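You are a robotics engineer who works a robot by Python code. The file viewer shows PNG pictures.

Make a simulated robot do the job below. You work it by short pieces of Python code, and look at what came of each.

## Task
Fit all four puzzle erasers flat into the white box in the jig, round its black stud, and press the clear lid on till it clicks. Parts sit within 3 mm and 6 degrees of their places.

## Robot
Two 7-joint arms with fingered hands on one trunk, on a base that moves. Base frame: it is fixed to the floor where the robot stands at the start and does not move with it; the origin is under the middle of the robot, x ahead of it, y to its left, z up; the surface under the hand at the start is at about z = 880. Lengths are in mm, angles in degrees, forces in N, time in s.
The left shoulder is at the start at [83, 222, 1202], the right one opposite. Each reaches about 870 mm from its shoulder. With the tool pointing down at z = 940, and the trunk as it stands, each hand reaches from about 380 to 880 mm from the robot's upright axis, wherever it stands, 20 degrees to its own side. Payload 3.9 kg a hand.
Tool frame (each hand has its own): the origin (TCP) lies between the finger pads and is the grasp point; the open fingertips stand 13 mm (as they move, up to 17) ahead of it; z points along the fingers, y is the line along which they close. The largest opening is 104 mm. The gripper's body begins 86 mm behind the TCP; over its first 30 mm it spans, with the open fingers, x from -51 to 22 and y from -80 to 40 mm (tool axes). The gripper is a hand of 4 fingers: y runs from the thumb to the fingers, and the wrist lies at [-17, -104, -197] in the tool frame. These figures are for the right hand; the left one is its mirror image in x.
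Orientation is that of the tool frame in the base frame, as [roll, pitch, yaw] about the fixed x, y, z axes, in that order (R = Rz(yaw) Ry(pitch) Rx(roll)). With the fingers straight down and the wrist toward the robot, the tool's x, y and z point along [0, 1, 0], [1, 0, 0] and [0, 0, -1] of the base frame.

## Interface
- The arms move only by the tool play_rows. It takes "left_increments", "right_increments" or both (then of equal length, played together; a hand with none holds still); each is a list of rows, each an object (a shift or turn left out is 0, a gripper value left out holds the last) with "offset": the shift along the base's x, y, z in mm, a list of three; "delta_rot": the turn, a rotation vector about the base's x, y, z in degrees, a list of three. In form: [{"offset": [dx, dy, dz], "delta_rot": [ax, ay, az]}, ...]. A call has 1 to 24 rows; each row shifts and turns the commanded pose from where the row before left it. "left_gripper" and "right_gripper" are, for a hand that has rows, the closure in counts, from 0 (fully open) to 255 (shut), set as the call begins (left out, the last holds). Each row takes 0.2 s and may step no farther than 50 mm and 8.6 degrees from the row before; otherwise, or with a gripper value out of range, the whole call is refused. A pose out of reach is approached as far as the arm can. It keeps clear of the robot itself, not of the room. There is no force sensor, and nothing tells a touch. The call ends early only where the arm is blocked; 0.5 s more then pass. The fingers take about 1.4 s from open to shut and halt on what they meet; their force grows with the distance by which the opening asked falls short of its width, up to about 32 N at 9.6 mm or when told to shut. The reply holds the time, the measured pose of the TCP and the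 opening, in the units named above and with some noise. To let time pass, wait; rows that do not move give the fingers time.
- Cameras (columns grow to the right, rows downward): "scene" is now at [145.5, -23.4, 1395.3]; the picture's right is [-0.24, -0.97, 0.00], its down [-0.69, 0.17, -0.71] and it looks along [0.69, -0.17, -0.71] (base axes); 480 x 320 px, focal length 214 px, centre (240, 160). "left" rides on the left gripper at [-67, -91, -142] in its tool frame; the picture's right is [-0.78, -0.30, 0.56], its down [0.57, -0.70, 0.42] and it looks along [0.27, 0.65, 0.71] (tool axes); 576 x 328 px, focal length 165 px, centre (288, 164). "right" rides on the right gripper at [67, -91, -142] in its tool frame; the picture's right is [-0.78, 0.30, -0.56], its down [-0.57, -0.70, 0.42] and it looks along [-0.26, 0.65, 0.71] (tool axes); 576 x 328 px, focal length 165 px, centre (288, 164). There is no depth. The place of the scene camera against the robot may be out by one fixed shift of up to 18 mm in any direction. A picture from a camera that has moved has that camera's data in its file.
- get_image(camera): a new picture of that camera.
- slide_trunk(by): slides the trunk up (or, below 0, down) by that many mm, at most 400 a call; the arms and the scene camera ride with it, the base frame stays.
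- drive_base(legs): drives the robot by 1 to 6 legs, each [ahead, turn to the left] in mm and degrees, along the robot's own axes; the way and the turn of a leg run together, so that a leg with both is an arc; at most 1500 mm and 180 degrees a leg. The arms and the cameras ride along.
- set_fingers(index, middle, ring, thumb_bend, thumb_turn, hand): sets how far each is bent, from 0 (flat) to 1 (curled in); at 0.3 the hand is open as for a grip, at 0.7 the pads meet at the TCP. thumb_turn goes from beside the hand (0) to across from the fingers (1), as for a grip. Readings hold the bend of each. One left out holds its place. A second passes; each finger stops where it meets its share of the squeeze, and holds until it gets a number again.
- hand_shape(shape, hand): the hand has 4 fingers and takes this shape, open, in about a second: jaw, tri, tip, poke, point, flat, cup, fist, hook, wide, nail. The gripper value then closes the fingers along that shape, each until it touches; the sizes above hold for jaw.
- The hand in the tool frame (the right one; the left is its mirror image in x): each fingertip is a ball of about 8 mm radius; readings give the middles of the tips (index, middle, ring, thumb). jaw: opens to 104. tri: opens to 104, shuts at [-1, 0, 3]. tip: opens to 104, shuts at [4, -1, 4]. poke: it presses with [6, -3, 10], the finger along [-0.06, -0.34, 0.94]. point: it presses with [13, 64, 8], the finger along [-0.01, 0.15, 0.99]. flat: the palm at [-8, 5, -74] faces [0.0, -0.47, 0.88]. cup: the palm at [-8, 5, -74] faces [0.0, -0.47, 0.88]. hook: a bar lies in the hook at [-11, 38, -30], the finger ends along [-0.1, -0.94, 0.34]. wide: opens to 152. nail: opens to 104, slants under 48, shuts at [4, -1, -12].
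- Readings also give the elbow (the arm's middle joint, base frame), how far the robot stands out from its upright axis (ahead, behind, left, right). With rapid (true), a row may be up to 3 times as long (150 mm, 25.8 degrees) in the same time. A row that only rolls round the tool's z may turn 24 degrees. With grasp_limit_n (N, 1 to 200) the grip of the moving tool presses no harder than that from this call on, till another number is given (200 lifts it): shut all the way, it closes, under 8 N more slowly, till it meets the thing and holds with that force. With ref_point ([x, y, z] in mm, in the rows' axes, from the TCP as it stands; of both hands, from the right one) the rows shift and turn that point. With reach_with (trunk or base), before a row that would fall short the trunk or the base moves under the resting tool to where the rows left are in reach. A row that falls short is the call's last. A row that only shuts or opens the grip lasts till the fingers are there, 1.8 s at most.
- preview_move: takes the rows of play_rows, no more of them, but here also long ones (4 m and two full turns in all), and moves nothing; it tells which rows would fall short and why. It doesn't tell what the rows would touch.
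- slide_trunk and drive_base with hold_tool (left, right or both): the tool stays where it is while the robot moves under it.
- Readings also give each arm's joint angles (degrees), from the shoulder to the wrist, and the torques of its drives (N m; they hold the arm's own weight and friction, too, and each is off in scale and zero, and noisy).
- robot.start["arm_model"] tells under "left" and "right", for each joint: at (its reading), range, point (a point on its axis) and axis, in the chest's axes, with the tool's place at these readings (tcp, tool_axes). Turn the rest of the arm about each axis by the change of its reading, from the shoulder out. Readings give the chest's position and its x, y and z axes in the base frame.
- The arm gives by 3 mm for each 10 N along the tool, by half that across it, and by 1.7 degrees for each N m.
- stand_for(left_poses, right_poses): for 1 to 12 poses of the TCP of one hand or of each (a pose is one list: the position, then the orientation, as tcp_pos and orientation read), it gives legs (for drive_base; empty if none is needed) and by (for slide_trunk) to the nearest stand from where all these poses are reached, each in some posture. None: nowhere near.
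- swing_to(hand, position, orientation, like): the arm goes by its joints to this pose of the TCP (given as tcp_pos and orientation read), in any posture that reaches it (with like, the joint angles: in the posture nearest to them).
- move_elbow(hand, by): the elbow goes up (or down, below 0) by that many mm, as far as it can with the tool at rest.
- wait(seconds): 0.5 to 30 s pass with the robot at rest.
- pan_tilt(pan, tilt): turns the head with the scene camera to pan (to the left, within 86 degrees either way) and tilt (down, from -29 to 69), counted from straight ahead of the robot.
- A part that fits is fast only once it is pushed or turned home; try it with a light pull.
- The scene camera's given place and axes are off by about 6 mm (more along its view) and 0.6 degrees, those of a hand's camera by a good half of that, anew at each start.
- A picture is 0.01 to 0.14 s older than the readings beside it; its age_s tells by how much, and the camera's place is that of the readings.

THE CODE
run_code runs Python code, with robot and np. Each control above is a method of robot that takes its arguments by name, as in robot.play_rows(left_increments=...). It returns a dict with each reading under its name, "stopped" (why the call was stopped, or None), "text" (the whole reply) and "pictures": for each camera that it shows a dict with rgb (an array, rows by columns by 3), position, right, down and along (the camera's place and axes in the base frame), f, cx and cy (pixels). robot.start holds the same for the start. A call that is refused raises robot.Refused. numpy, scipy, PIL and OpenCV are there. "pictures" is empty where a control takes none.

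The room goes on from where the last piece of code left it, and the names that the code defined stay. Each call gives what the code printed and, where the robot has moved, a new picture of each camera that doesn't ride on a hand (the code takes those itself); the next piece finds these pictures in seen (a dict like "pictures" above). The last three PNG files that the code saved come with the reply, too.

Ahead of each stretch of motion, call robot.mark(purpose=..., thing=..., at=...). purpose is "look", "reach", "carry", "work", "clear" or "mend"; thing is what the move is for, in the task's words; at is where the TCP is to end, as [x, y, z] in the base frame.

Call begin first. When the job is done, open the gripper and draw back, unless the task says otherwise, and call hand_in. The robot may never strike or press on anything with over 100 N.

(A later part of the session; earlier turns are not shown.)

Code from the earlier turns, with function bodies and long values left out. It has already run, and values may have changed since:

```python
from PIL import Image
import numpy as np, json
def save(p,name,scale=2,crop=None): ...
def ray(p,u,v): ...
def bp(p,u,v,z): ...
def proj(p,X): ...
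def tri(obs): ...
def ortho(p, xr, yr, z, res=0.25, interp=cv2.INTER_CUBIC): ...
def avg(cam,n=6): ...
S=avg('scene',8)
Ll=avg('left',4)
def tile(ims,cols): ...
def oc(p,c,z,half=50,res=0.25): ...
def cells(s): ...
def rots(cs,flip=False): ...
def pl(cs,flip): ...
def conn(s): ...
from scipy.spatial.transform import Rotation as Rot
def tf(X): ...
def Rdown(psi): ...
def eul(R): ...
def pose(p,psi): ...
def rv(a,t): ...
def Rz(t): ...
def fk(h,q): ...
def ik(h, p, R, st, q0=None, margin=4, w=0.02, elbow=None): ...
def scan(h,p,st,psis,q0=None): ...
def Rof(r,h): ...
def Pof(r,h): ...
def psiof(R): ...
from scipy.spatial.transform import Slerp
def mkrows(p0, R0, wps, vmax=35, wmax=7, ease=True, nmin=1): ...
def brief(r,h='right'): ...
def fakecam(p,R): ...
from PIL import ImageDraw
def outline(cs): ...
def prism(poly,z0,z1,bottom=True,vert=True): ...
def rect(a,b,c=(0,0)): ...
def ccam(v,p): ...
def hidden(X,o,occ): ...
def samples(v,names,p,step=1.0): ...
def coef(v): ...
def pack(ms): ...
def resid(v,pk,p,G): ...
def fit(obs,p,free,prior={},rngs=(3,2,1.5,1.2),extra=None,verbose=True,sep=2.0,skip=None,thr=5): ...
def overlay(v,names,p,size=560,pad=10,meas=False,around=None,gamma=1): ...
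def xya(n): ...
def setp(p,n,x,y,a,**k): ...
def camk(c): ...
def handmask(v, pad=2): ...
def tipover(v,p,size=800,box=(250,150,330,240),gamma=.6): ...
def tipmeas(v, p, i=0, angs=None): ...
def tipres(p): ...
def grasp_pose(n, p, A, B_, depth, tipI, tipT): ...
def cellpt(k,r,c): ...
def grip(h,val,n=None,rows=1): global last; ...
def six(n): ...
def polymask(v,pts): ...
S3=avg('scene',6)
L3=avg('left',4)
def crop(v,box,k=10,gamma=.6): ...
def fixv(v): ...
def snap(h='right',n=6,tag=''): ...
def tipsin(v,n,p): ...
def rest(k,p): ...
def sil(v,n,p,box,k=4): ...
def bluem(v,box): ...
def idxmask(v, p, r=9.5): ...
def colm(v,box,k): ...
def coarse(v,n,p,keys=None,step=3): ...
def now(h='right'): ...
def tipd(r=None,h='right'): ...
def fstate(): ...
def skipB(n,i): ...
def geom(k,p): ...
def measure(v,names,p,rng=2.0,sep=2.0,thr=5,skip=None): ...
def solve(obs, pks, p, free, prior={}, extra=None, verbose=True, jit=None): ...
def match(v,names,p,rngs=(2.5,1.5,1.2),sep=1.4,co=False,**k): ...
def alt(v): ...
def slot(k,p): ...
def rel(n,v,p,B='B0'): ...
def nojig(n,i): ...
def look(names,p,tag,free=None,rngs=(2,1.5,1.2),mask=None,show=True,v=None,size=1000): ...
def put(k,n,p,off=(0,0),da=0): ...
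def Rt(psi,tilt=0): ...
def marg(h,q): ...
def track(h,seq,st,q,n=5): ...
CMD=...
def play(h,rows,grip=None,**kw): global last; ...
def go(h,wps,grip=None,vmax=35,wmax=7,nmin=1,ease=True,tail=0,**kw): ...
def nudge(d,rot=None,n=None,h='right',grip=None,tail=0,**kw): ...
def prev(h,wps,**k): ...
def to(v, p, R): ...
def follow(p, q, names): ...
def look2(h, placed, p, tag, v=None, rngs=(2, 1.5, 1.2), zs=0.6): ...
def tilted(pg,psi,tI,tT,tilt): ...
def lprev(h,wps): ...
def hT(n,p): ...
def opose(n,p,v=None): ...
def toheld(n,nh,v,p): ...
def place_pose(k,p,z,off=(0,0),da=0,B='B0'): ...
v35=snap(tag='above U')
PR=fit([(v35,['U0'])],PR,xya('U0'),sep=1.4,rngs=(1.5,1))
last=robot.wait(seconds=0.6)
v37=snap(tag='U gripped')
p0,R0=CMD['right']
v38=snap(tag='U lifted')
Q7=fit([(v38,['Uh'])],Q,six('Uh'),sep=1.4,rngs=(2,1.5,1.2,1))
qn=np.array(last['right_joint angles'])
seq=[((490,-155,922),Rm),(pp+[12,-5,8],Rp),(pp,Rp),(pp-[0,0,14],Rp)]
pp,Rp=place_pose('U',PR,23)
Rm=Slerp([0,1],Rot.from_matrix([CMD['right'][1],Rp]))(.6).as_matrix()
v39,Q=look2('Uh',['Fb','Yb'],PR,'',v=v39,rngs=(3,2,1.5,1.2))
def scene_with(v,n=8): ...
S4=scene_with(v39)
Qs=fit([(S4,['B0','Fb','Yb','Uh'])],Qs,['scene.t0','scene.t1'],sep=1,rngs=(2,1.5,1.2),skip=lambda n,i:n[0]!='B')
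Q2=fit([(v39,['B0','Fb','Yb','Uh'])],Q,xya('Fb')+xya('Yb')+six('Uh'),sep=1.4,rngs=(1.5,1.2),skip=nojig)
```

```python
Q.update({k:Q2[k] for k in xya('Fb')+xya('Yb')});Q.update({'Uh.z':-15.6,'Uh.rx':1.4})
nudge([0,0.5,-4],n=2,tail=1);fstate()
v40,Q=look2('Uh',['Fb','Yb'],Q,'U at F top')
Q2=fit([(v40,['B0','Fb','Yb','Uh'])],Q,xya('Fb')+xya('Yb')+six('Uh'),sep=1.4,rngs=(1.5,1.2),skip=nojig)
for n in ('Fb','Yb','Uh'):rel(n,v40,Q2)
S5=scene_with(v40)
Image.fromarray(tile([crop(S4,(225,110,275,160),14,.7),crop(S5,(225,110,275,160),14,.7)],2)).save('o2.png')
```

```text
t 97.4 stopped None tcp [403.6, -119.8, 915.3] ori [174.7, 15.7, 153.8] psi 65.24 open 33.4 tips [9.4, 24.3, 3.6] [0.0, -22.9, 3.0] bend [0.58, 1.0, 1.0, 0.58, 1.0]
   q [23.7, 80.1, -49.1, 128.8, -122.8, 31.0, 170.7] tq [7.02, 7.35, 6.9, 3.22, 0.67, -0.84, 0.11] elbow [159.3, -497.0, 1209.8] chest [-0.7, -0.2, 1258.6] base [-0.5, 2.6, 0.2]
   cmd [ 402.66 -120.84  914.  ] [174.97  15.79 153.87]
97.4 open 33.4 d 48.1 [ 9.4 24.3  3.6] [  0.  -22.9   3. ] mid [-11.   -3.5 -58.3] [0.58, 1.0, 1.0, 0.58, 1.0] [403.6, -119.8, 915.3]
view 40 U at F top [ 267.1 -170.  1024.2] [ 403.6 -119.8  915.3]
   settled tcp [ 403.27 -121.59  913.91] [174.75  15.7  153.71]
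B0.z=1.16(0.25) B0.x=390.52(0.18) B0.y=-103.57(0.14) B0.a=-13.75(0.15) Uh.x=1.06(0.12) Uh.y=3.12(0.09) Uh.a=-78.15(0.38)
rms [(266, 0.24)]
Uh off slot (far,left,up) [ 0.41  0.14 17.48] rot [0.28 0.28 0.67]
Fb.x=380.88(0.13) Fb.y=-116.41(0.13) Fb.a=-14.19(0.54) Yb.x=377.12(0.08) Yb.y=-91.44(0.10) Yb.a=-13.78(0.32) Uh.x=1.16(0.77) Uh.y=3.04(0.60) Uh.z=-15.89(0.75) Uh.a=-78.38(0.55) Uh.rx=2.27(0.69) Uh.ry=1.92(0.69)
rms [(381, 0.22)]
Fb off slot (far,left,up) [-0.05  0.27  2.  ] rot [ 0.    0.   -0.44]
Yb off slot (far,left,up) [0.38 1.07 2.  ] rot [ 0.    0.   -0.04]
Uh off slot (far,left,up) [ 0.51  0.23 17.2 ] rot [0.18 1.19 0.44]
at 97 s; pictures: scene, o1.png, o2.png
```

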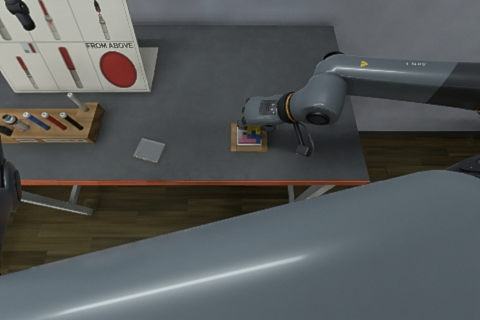

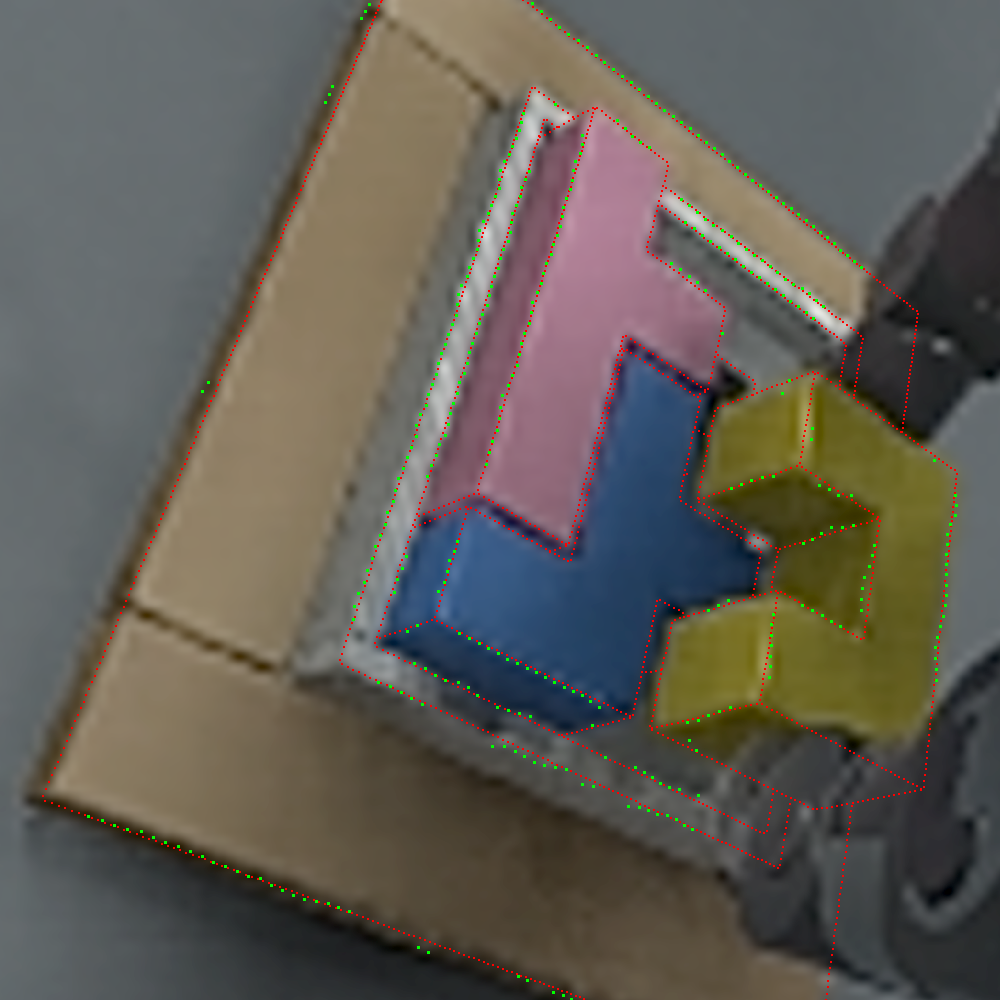

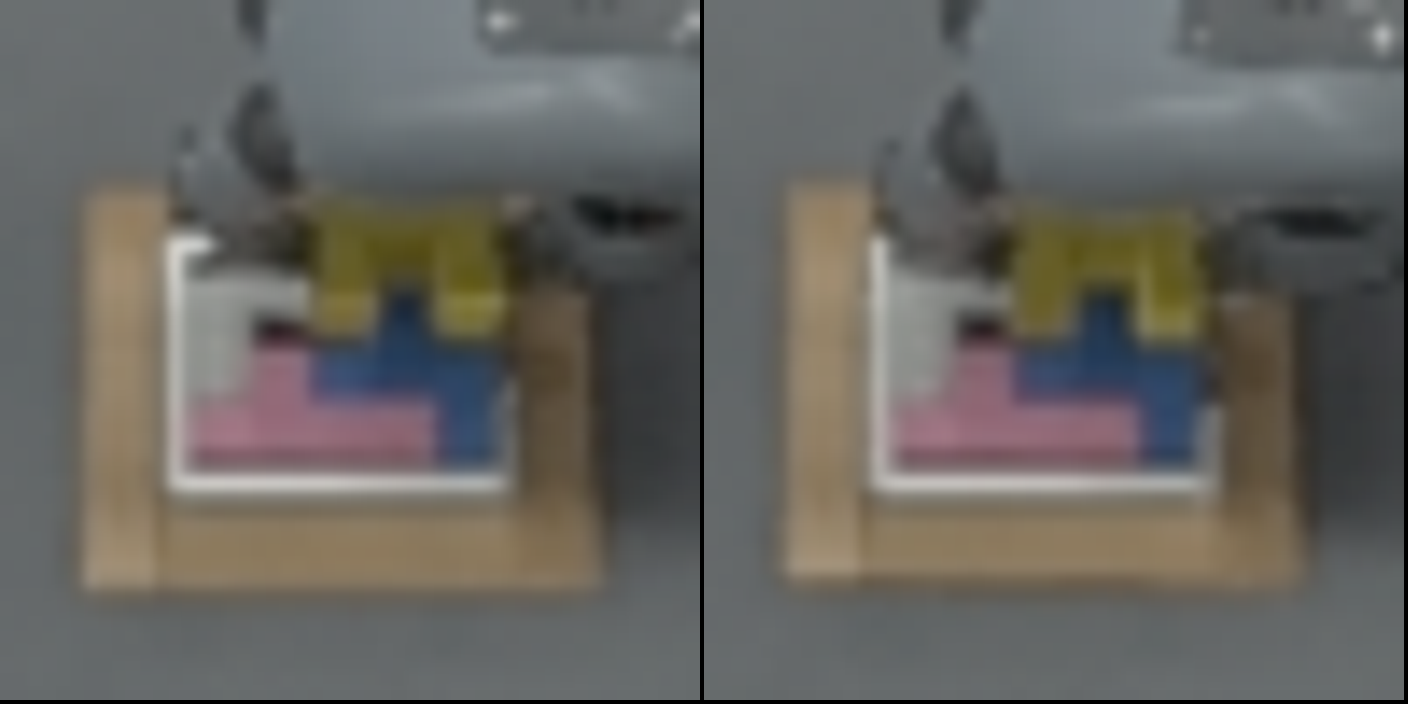

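```python
Q.update({k:Q2[k] for k in xya('Fb')+xya('Yb')})
nudge([-0.35,0,-5.5],n=3,tail=1);fstate()
v41,Q=look2('Uh',['Fb','Yb'],Q,'U at rim')
Q2=fit([(v41,['B0','Fb','Yb','Uh'])],Q,xya('Fb')+xya('Yb')+six('Uh'),sep=1.4,rngs=(1.5,1.2),skip=nojig)
for n in ('Fb','Yb','Uh'):rel(n,v41,Q2)
Image.fromarray(tile([crop(v,(205,125,310,240),7) for v in (v40,v41)],2)).save('o2.png')
```

```text
t 98.4 stopped None tcp [402.3, -121.1, 909.9] ori [174.7, 15.7, 153.8] psi 65.24 open 33.4 tips [9.4, 24.3, 3.6] [0.0, -22.9, 3.0] bend [0.58, 1.0, 1.0, 0.58, 1.0]
   q [18.5, 78.0, -44.3, 128.3, -122.4, 32.5, 167.4] tq [7.7, 6.67, 7.03, 3.58, 0.74, -0.77, 0.02] elbow [146.8, -496.2, 1189.1] chest [0.4, -0.4, 1256.3] base [-0.5, 2.6, 0.2]
   cmd [ 402.32 -120.76  908.5 ] [174.97  15.79 153.87]
98.4 open 33.4 d 48.1 [ 9.4 24.3  3.6] [  0.  -22.9   3. ] mid [-11.   -3.5 -58.3] [0.58, 1.0, 1.0, 0.58, 1.0] [402.3, -121.1, 909.9]
view 41 U at rim [ 268.3 -170.3 1019.2] [ 402.3 -121.1  909.9]
   settled tcp [ 404.24 -121.8   908.68] [174.79  15.6  153.75]
B0.z=1.62(0.28) B0.x=391.91(0.21) B0.y=-103.71(0.17) B0.a=-13.67(0.15) Uh.x=1.12(0.14) Uh.y=3.11(0.10) Uh.a=-78.24(0.47)
rms [(230, 0.23)]
Uh off slot (far,left,up) [-1.000e-02  2.000e-02  1.179e+01] rot [0.27 0.39 0.53]
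Fb.x=382.62(0.14) Fb.y=-115.96(0.13) Fb.a=-13.15(0.42) Yb.x=378.49(0.08) Yb.y=-91.71(0.11) Yb.a=-13.92(0.30) Uh.x=2.55(1.53) Uh.y=2.28(1.22) Uh.z=-16.92(1.43) Uh.a=-77.95(0.90) Uh.rx=2.75(0.85) Uh.ry=0.50(1.10)
rms [(343, 0.24)]
Fb off slot (far,left,up) [0.14 0.93 2.  ] rot [0.   0.   0.53]
Yb off slot (far,left,up) [0.41 0.97 2.  ] rot [ 0.    0.   -0.24]
Uh off slot (far,left,up) [ 1.12  1.29 10.53] rot [1.65 1.48 0.85]
at 98 s; pictures: scene, o1.png, o2.png
```

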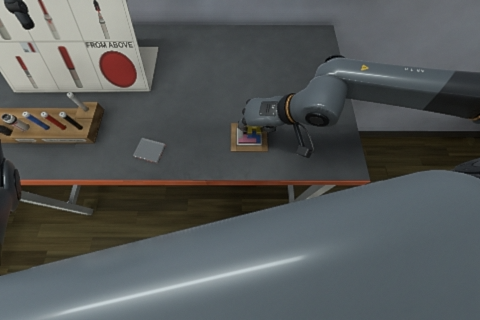

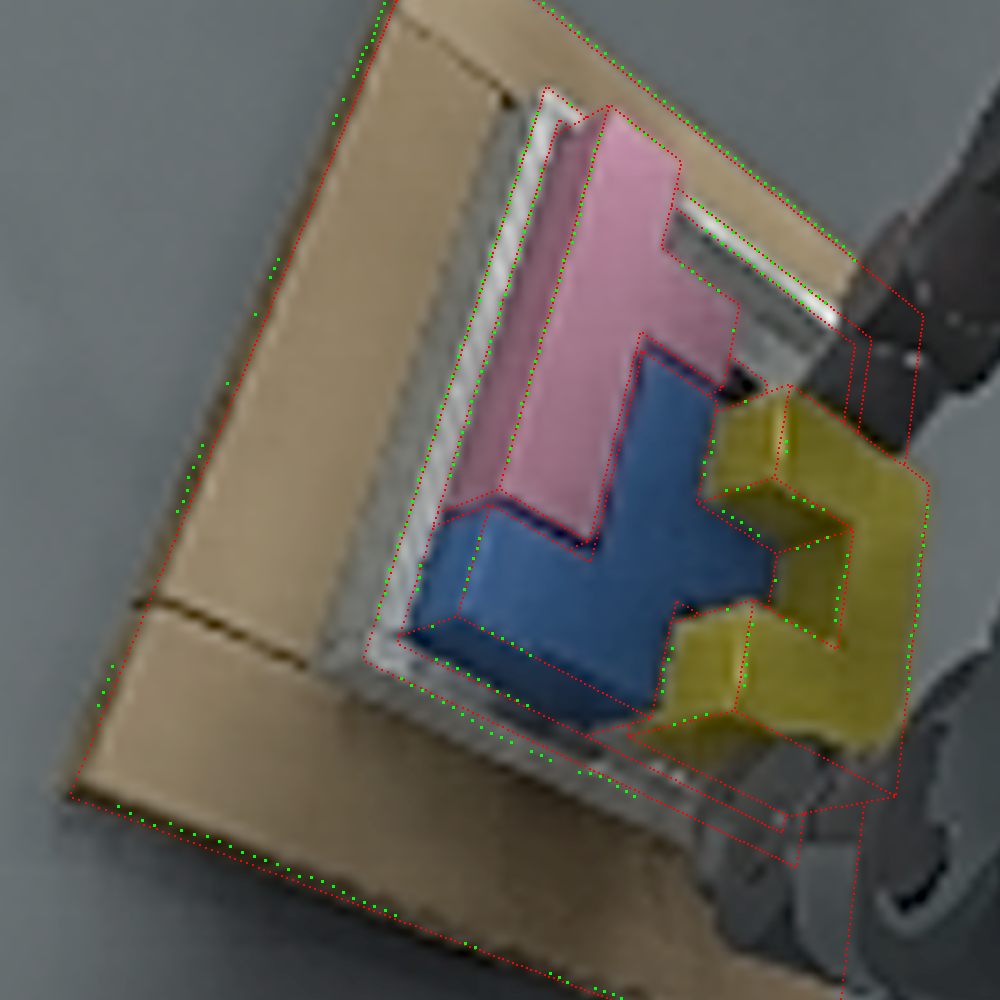

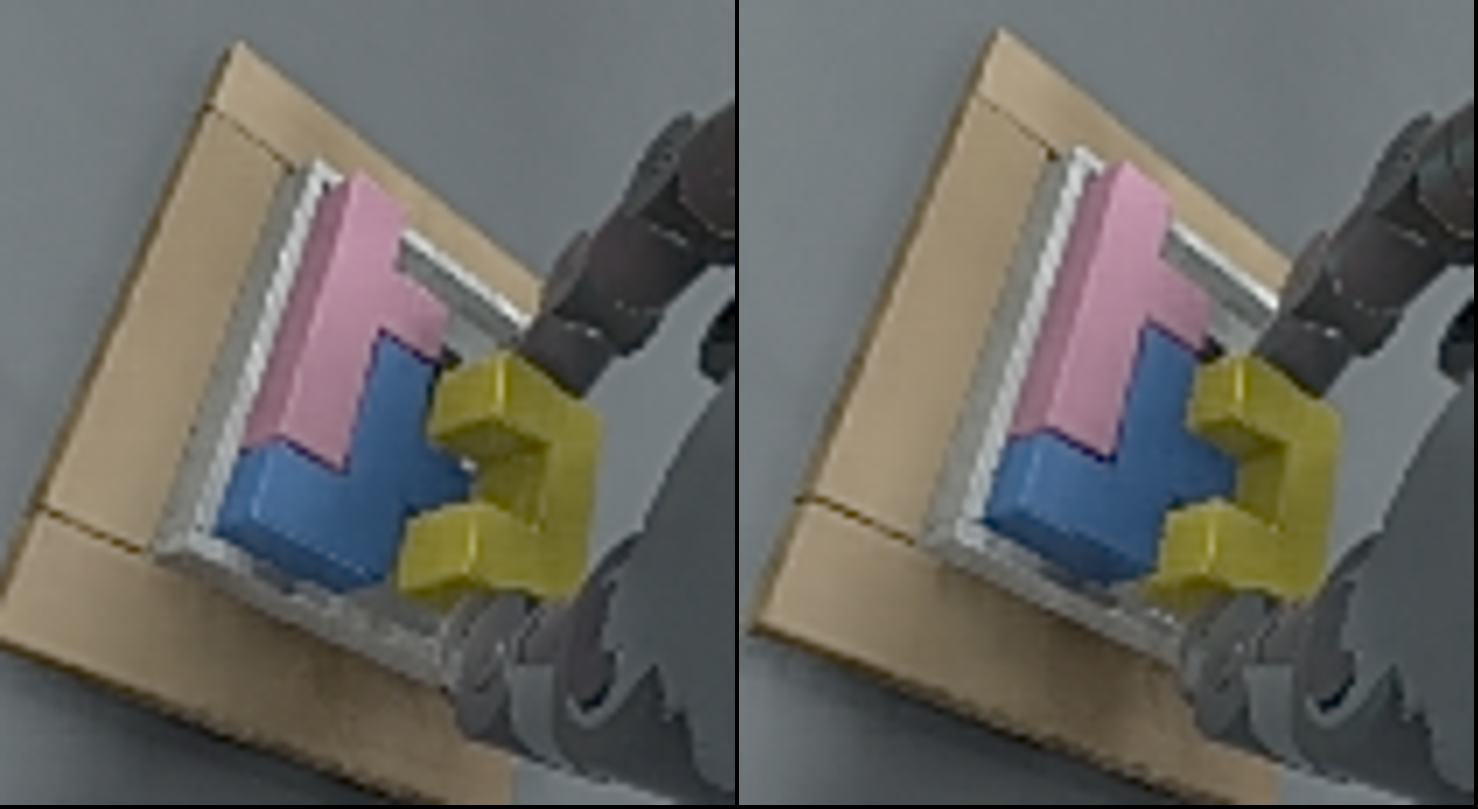

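```python
nudge([-0.15,0.1,-3.3],n=2,tail=1);fstate()
v42,Q=look2('Uh',['Fb','Yb'],Q,'U in rim')
Image.fromarray(tile([crop(v,(205,125,310,240),7) for v in (v41,v42)],2)).save('o2.png')
```

```text
t 99.1 stopped None tcp [402.8, -120.7, 906.3] ori [174.6, 15.6, 153.8] psi 65.26 open 33.3 tips [9.4, 22.9, 4.0] [0.0, -22.9, 3.0] bend [0.58, 1.0, 1.0, 0.58, 1.0]
   q [15.0, 75.8, -41.1, 127.7, -122.4, 33.9, 165.0] tq [7.62, 7.08, 7.37, 3.27, 0.67, -0.71, 0.03] elbow [140.4, -498.7, 1177.1] chest [0.1, -0.4, 1256.3] base [-0.5, 2.6, 0.2]
   cmd [ 402.2  -120.62  905.2 ] [174.97  15.79 153.87]
99.1 open 33.3 d 46.8 [ 9.4 22.9  4. ] [  0.  -22.9   3. ] mid [-11.   -3.5 -58.3] [0.58, 1.0, 1.0, 0.58, 1.0] [402.8, -120.7, 906.3]
view 42 U in rim [ 267.5 -169.5 1015.1] [ 402.8 -120.7  906.3]
   settled tcp [ 403.54 -120.81  904.78] [174.78  15.72 153.87]
B0.z=0.46(0.28) B0.x=391.27(0.21) B0.y=-103.42(0.18) B0.a=-13.72(0.15) Uh.x=0.69(0.14) Uh.y=3.23(0.10) Uh.a=-78.74(0.60)
rms [(209, 0.21)]
Uh off slot (far,left,up) [-0.39  0.28  9.03] rot [0.24 0.28 0.19]
at 99 s; pictures: scene, o1.png, o2.png
```

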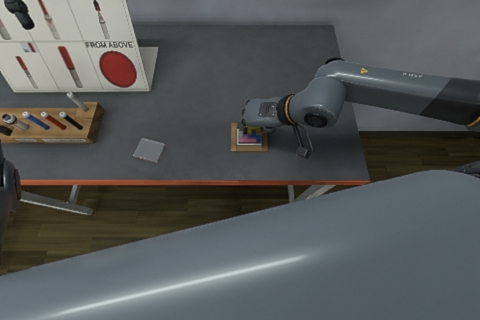

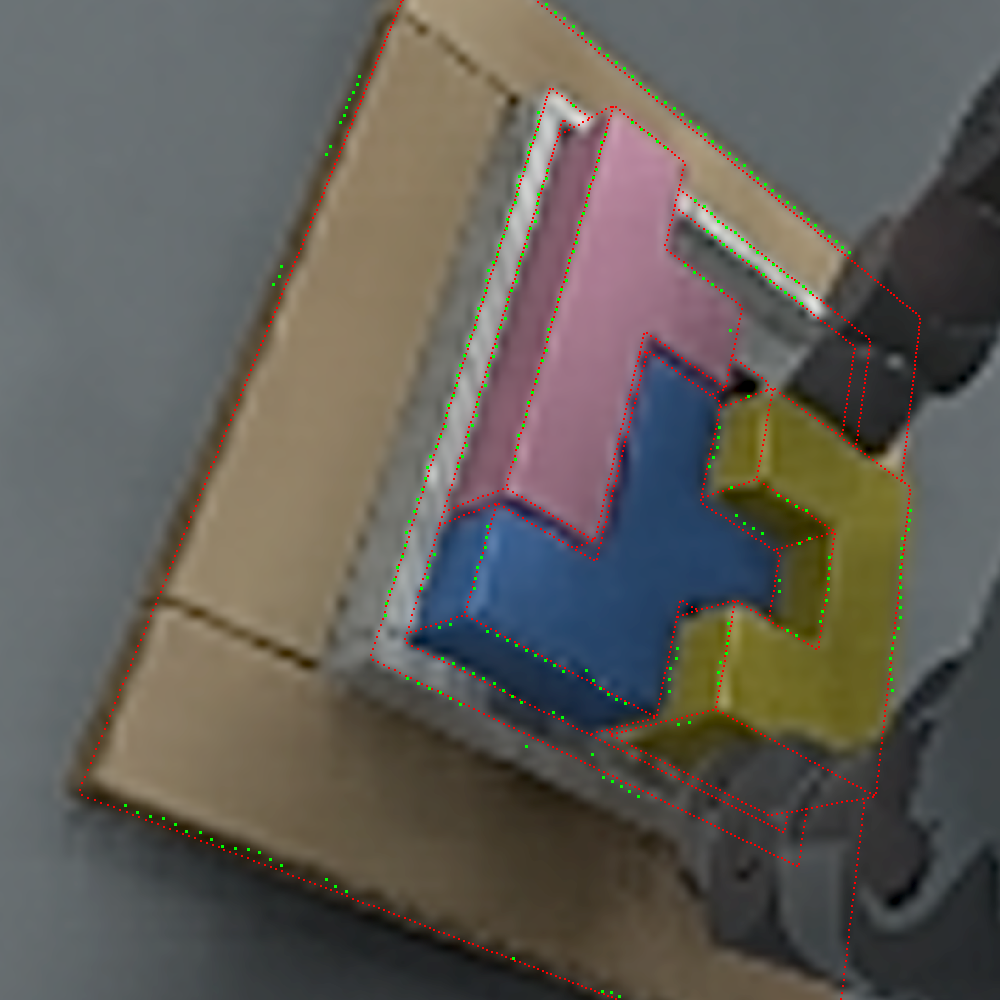

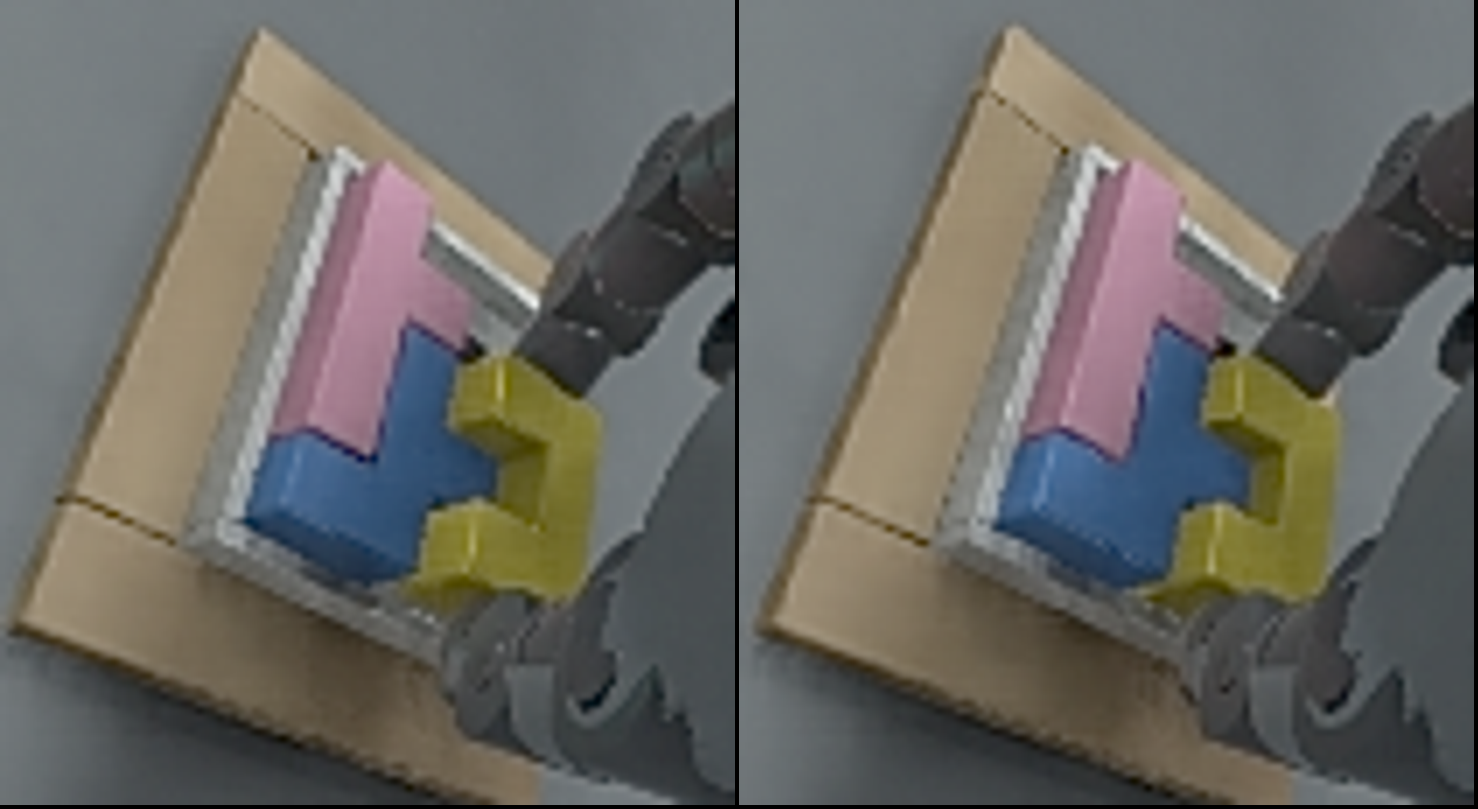

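```python
robot.mark(purpose='clear',thing='yellow puzzle eraser',at=[402,-120,945])
grip('right',148,rows=4);fstate()
v43=snap(tag='U released')
nudge([0,0,36],n=5)
PF=dict(Q);put('U','Ub',PF)
v44,Q=look2(None,['Fb','Yb','Ub'],PF,'U placed',rngs=(3,2,1.5,1.2))
Q2=fit([(v44,['B0','Fb','Yb','Ub'])],Q,xya('Fb')+xya('Yb')+xya('Ub'),sep=1.0,rngs=(1.2,1.0),skip=nojig)
for n in ('Fb','Yb','Ub'):rel(n,v44,Q2)
Image.fromarray(tile([crop(v,(185,125,310,240),6) for v in (v43,v44)],2)).save('o2.png')
```

```text
t 100.9 stopped None tcp [402.9, -120.6, 906.4] ori [174.7, 15.7, 153.8] psi 65.24 open 43.5 tips [8.7, 27.9, 3.7] [-0.1, -30.1, 3.2] bend [0.54, 0.93, 0.95, 0.53, 1.0]
   q [15.1, 75.8, -41.1, 127.7, -122.5, 33.9, 165.0] tq [6.65, 6.63, 6.97, 3.99, 0.86, -0.74, -0.02] elbow [140.4, -498.7, 1177.1] chest [0.3, -0.3, 1256.3] base [-0.5, 2.6, 0.2]
100.9 open 43.5 d 58.7 [ 8.7 27.9  3.7] [ -0.1 -30.1   3.2] mid [-10.4  -4.3 -46.1] [0.54, 0.93, 0.95, 0.53, 1.0] [402.9, -120.6, 906.4]
view 43 U released [ 267.6 -169.4 1015.2] [ 402.9 -120.6  906.4]
   settled tcp [ 403.65 -120.77  904.87] [174.79  15.71 153.84]
t 102.3 stopped None tcp [400.3, -119.7, 942.5] ori [174.7, 15.7, 153.8] psi 65.24 open 43.5 tips [8.7, 27.9, 3.7] [-0.1, -30.1, 3.2] bend [0.54, 0.93, 0.95, 0.53, 1.0]
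   q [8.1, 73.6, -28.5, 130.9, -117.8, 41.3, 160.7] tq [6.85, 6.56, 6.43, 3.57, 0.76, -0.7, 0.04] elbow [123.3, -493.6, 1166.1] chest [0.2, -0.4, 1256.7] base [-0.5, 2.6, 0.2]
   cmd [ 402.2  -120.62  941.2 ] [174.97  15.79 153.87]
view 44 U placed [ 265.8 -168.3 1053.7] [ 400.3 -119.7  942.5]
   settled tcp [ 401.73 -119.66  943.22] [174.76  15.6  153.78]
B0.z=1.48(0.23) B0.x=391.01(0.15) B0.y=-102.31(0.11) B0.a=-13.65(0.13)
rms [(196, 0.2)]
Fb.x=381.30(0.15) Fb.y=-114.90(0.10) Fb.a=-13.65(0.50) Yb.x=377.57(0.07) Yb.y=-90.44(0.10) Yb.a=-13.66(0.30) Ub.x=401.48(0.14) Ub.y=-116.92(0.12) Ub.a=-13.21(0.64)
rms [(375, 0.2)]
Fb off slot (far,left,up) [-0.2   0.51  2.  ] rot [0. 0. 0.]
Yb off slot (far,left,up) [0.43 0.84 2.  ] rot [ 0.  0. -0.]
Ub off slot (far,left,up) [-0.16  0.81  2.  ] rot [0.   0.   0.45]
at 102 s; pictures: scene, o1.png, o2.png
```

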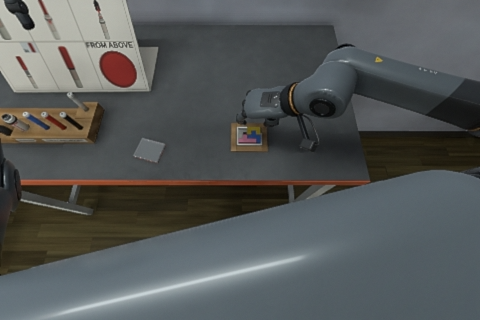

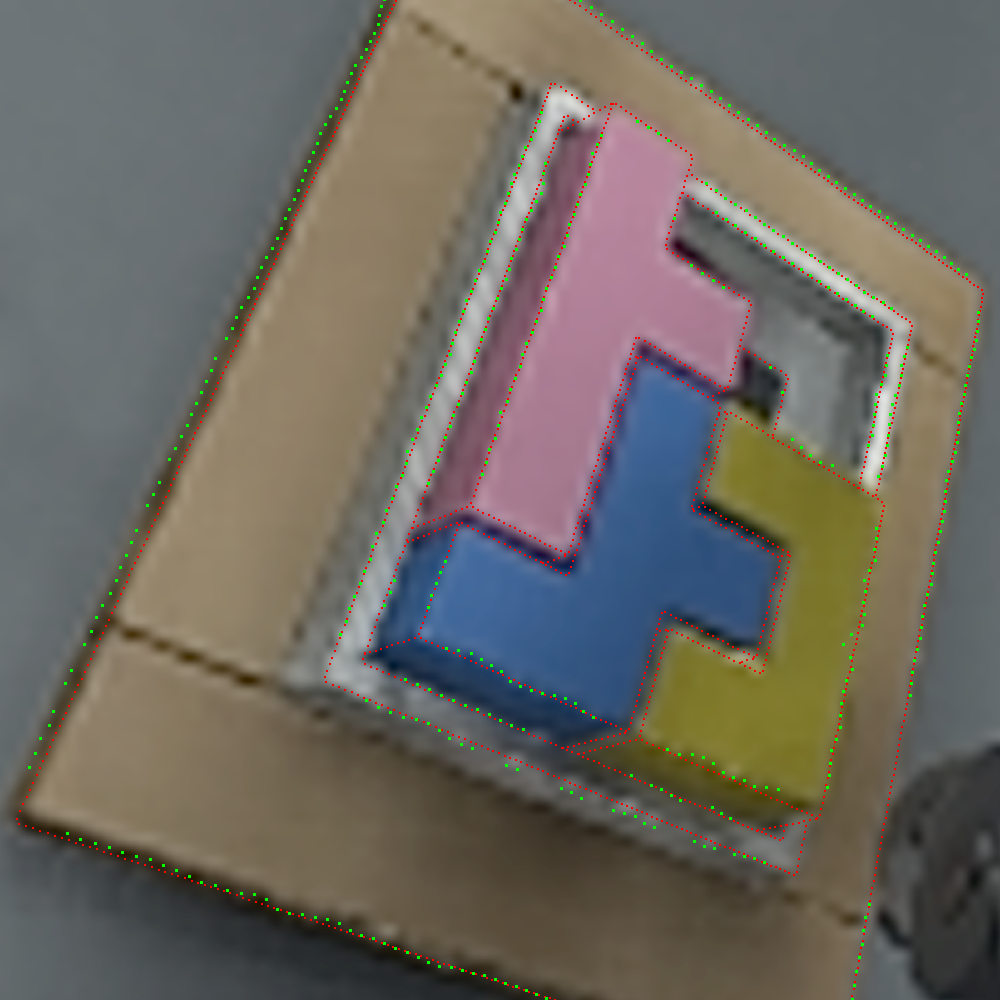

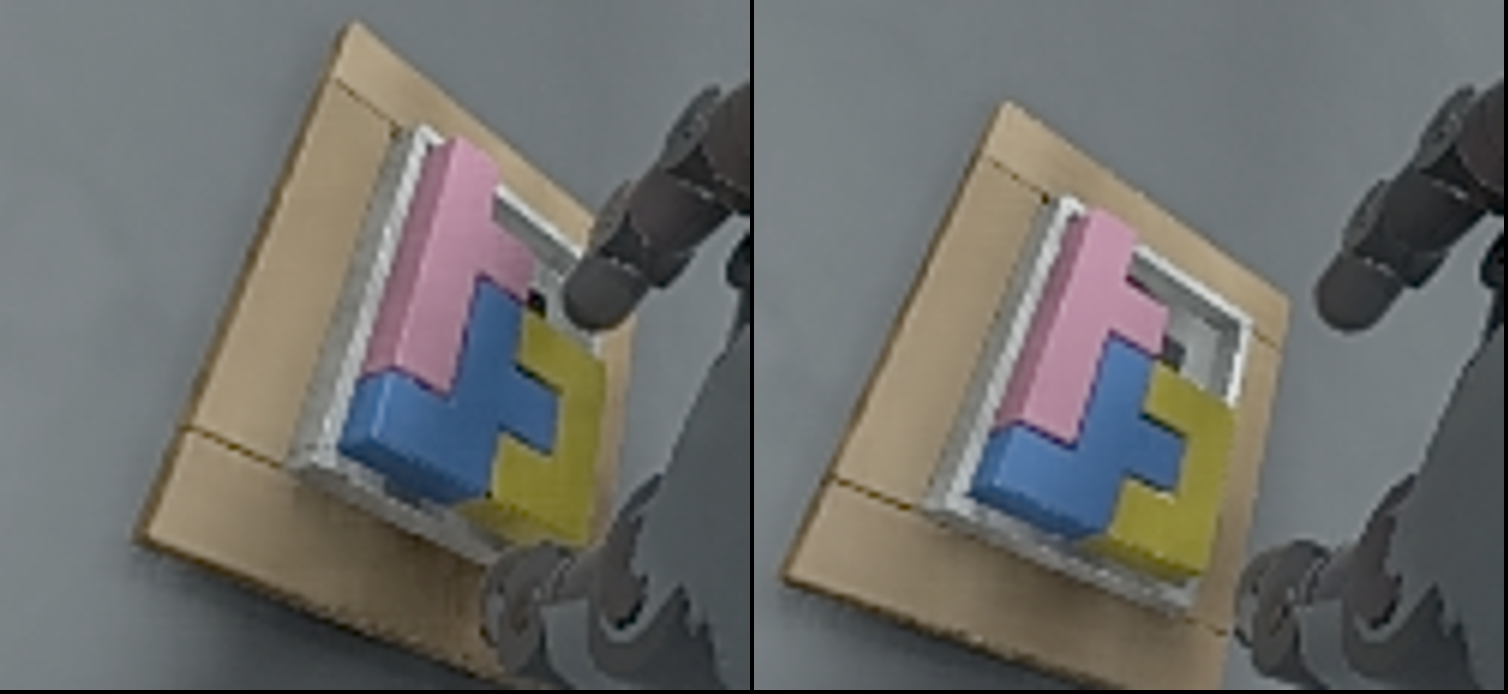

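```python
PBOX=dict(Q2)
S6=avg('scene',6);S6['cam']='scene';L6=avg('left',4);L6['cam']='left'
last=robot.wait(seconds=0.5) if False else last
def chest(r): return np.array(r['chest axes']).T,np.array(r['chest position'])
def skel(r,h):
    C,c=chest(r);t,R,pts,ax=fk(h,r[h+'_joint angles']);return pts@C.T+c,ax@C.T,C@t+c
def draw_skel(v,r,k=3,box=None,gamma=.6,hs=('right',),extra=()):
    c=ccam(v,PR);box=box or (0,0,v['rgb'].shape[1],v['rgb'].shape[0]);im=Image.fromarray(crop(v,box,k,gamma));d=ImageDraw.Draw(im)
    def ball(X,rad,col):
        n=X-c['position'];L=np.linalg.norm(n);n=n/L
        if n@c['along']<.2 or L<rad*1.2:return
        e1=np.cross(n,[0.1,0,1]);e1/=np.linalg.norm(e1);e2=np.cross(n,e1);th=np.linspace(0,2*np.pi,50)
        q=(proj(c,X+rad*(np.cos(th)[:,None]*e1+np.sin(th)[:,None]*e2))-box[:2])*k;d.line([tuple(x) for x in q],fill=col)
    for h in hs:
        pts,ax,t=skel(r,h)
        for i,X in enumerate(pts):
            ball(X,3,(255,255,0));ball(X,40,(255,0,0))
            if (X-c['position'])@c['along']>30:
                q=(proj(c,[X,X+40*ax[i]])-box[:2])*k;d.line([tuple(x) for x in q],fill=(0,255,0));d.text(tuple(q[0]+4),str(i+1),fill=(255,255,0))
    for X,rad in extra:ball(np.array(X),rad,(0,255,255))
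    return np.array(im)
Image.fromarray(draw_skel(S6,last,5,(200,20,480,220))).save('o1.png')
Image.fromarray(draw_skel(L6,last,2,hs=('right',))).save('o2.png')
Image.fromarray(draw_skel(v44,last,2,hs=('left',))).save('c.png')
```

```text
at 102 s; pictures: o1.png, o2.png, c.png
```

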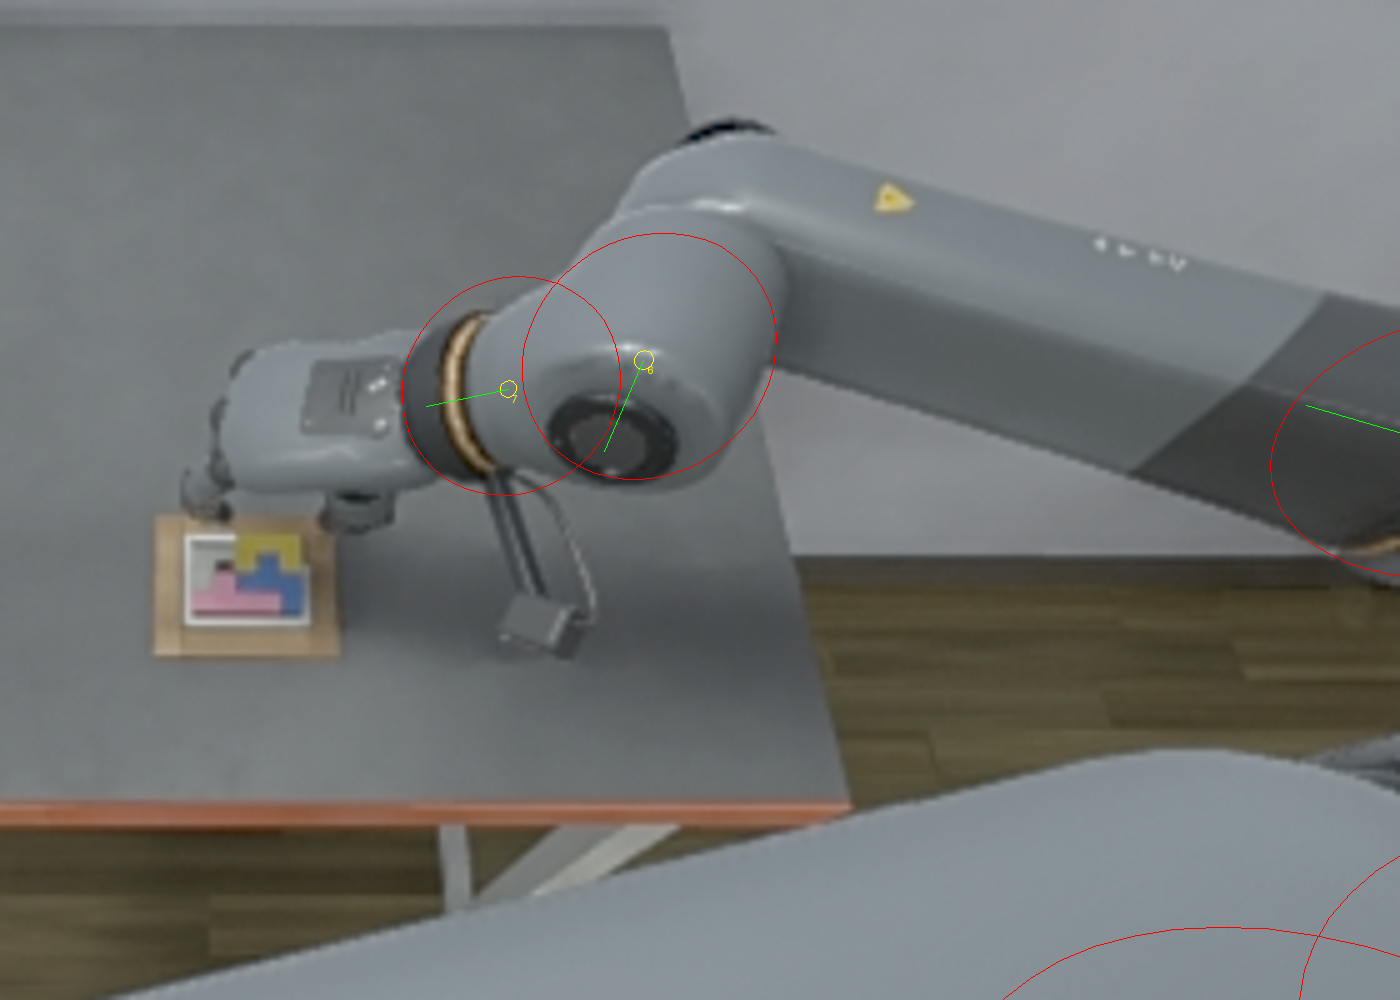

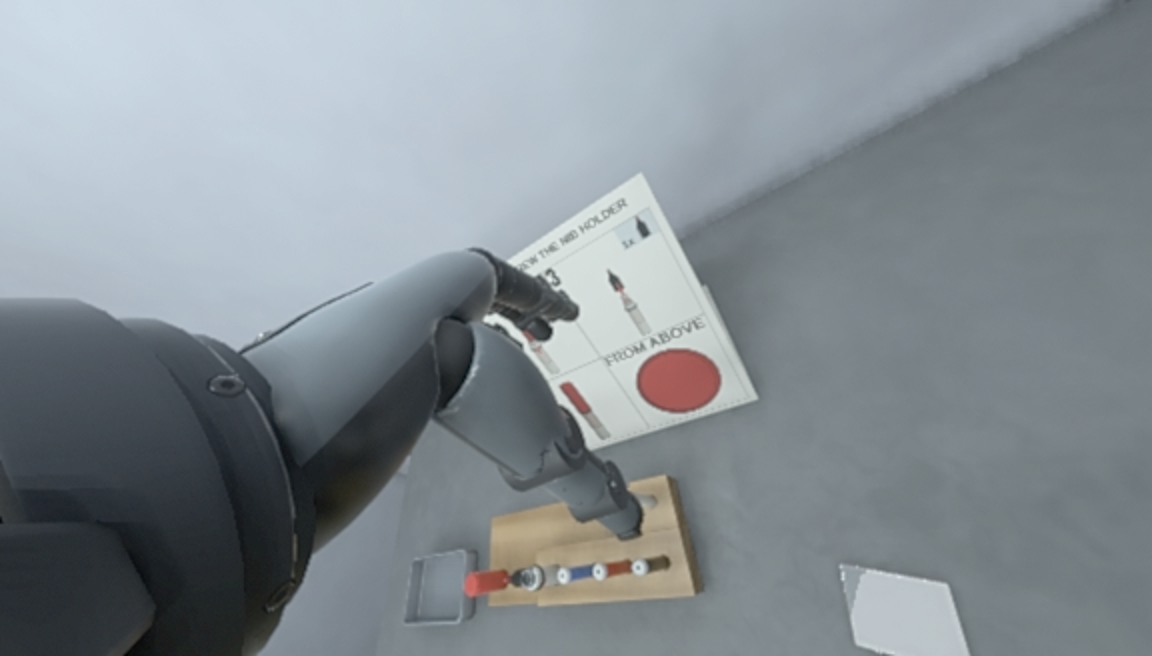

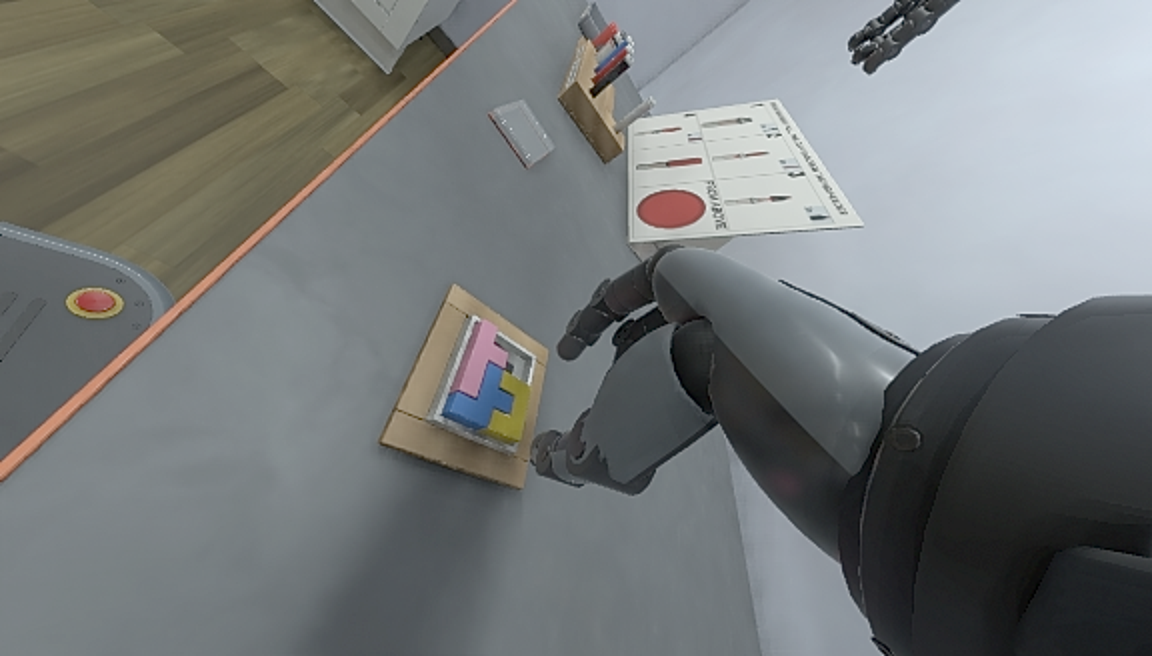

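```python
def line(a,b,n,r0,r1=None):
    r1=r0 if r1 is None else r1
    return [(np.array(a,float)+(np.array(b,float)-a)*s,r0+(r1-r0)*s) for s in np.linspace(0,1,n)]
def handsph(yi=20,yt=-22):
    H=[]
    for x in (6,-14,-35):H+=line([x*.7-5,-55,-125],[x,24,-80],4,20,17)
    H+=line([10,28,-72],[10,yi+16,-32],3,12,11)+line([10,yi+13,-20],[9,yi,4],3,10,8)
    for x in (-11,-35):H+=line([x,26,-72],[x,30,-36],3,12,12)+line([x,12,-32],[x*.85,-6,-50],2,11,9)
    H+=line([0,-55,-105],[0,-52,-55],3,22,17)+line([0,yt-18,-26],[0,yt,3],3,13,9)
    H+=[(np.array([71,-97,-149.]),21)]+line([55,-100,-160],[15,-95,-175],3,10)+[(np.array([50,-118,-170.]),10)]
    H+=line([-17,-72,-154],[-17,-104,-197],3,33,37)
    return np.array([h[0] for h in H]),np.array([h[1] for h in H])
HS=handsph()
def armsph(h,q,C,c,HS_=None):
    t,R,pts,ax=fk(h,q);X,r_=HS_ or HS
    if h=='left':X=X*[-1,1,1]
    s=(1 if h=='right' else -1)
    A=line(pts[5]-50*ax[5]*SG[h],pts[5]+8*ax[5]*SG[h],3,42)+line(pts[5]-56*ax[5]*SG[h],pts[4],7,36,44)+line(pts[4],pts[3],3,46,54)+line(pts[3],pts[1],6,54,58)
    return np.vstack([X@R.T+t,[a[0] for a in A]])@C.T+c,np.concatenate([r_,[a[1] for a in A]])
SG={'right':1,'left':1}
def show_model(v,h,q,cz,k,box,HS_=None):
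    X,r_=armsph(h,q,np.eye(3),np.array([0,0,cz]),HS_);return draw_skel(v,last,k,box,hs=(),extra=list(zip(X,r_)))
q6=[46.2,40.8,-79.5,90.2,17.3,-67.5,99.8]
Image.fromarray(tile([show_model(S6,'right',last['right_joint angles'],1256.7,4,(220,30,480,180),handsph(28,-30)),show_model(S3,'right',q6,1416.4,4,(190,30,450,160),handsph(3,-7))],1)).save('o1.png')
Image.fromarray(tile([show_model(L3,'right',q6,1416.4,7,(480,90,576,200),handsph(3,-7)),show_model(v35,'left',[40.5,32.7,-4.5,119.1,32.6,-115,30.2],1250.7,4,(360,0,576,150),handsph(59,-60))],2)).save('o2.png')
c44=ccam(v44,PR)
for z in (150,250,350):print(z,[bp(c44,u/2,v/2,z).round() for u,v in [(0,222),(125,260),(160,280),(175,300),(95,301)]])
print('sign top',tri([(ccam(S,PR),409/3,233/3),(Ll,607/2,112/2),(L6,640/2,173/2),(c44,863/2,227/2),(L3,694/2,265/2)]))
print('sign top left',tri([(c44,779/2,100/2),(S3,6/1,28/1)]))
```

```text
150 [array([  6., 247., 150.]), array([127., 244., 150.]), array([175., 226., 150.]), array([204., 195., 150.]), array([127., 159., 150.])]
250 [array([ 35., 201., 250.]), array([143., 199., 250.]), array([185., 182., 250.]), array([211., 155., 250.]), array([142., 123., 250.])]
350 [array([ 65., 156., 350.]), array([159., 153., 350.]), array([196., 139., 350.]), array([219., 115., 350.]), array([158.,  87., 350.])]
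sign top (array([ 763.20053947,  122.62487142, 1142.73500531]), [array([-1.08348522,  0.85067383]), array([ 0.43962268, -1.23774506]), array([ 0.91523078, -0.8198496 ]), array([0.16939644, 0.44414425]), array([-0.70427571,  0.13052724])])
sign top left (array([ 842.99171424,  507.52214684, 1145.53567062]), [array([1.03905309, 0.81984445]), array([-0.65243692,  1.70179991])])
at 102 s; pictures: o1.png, o2.png
```

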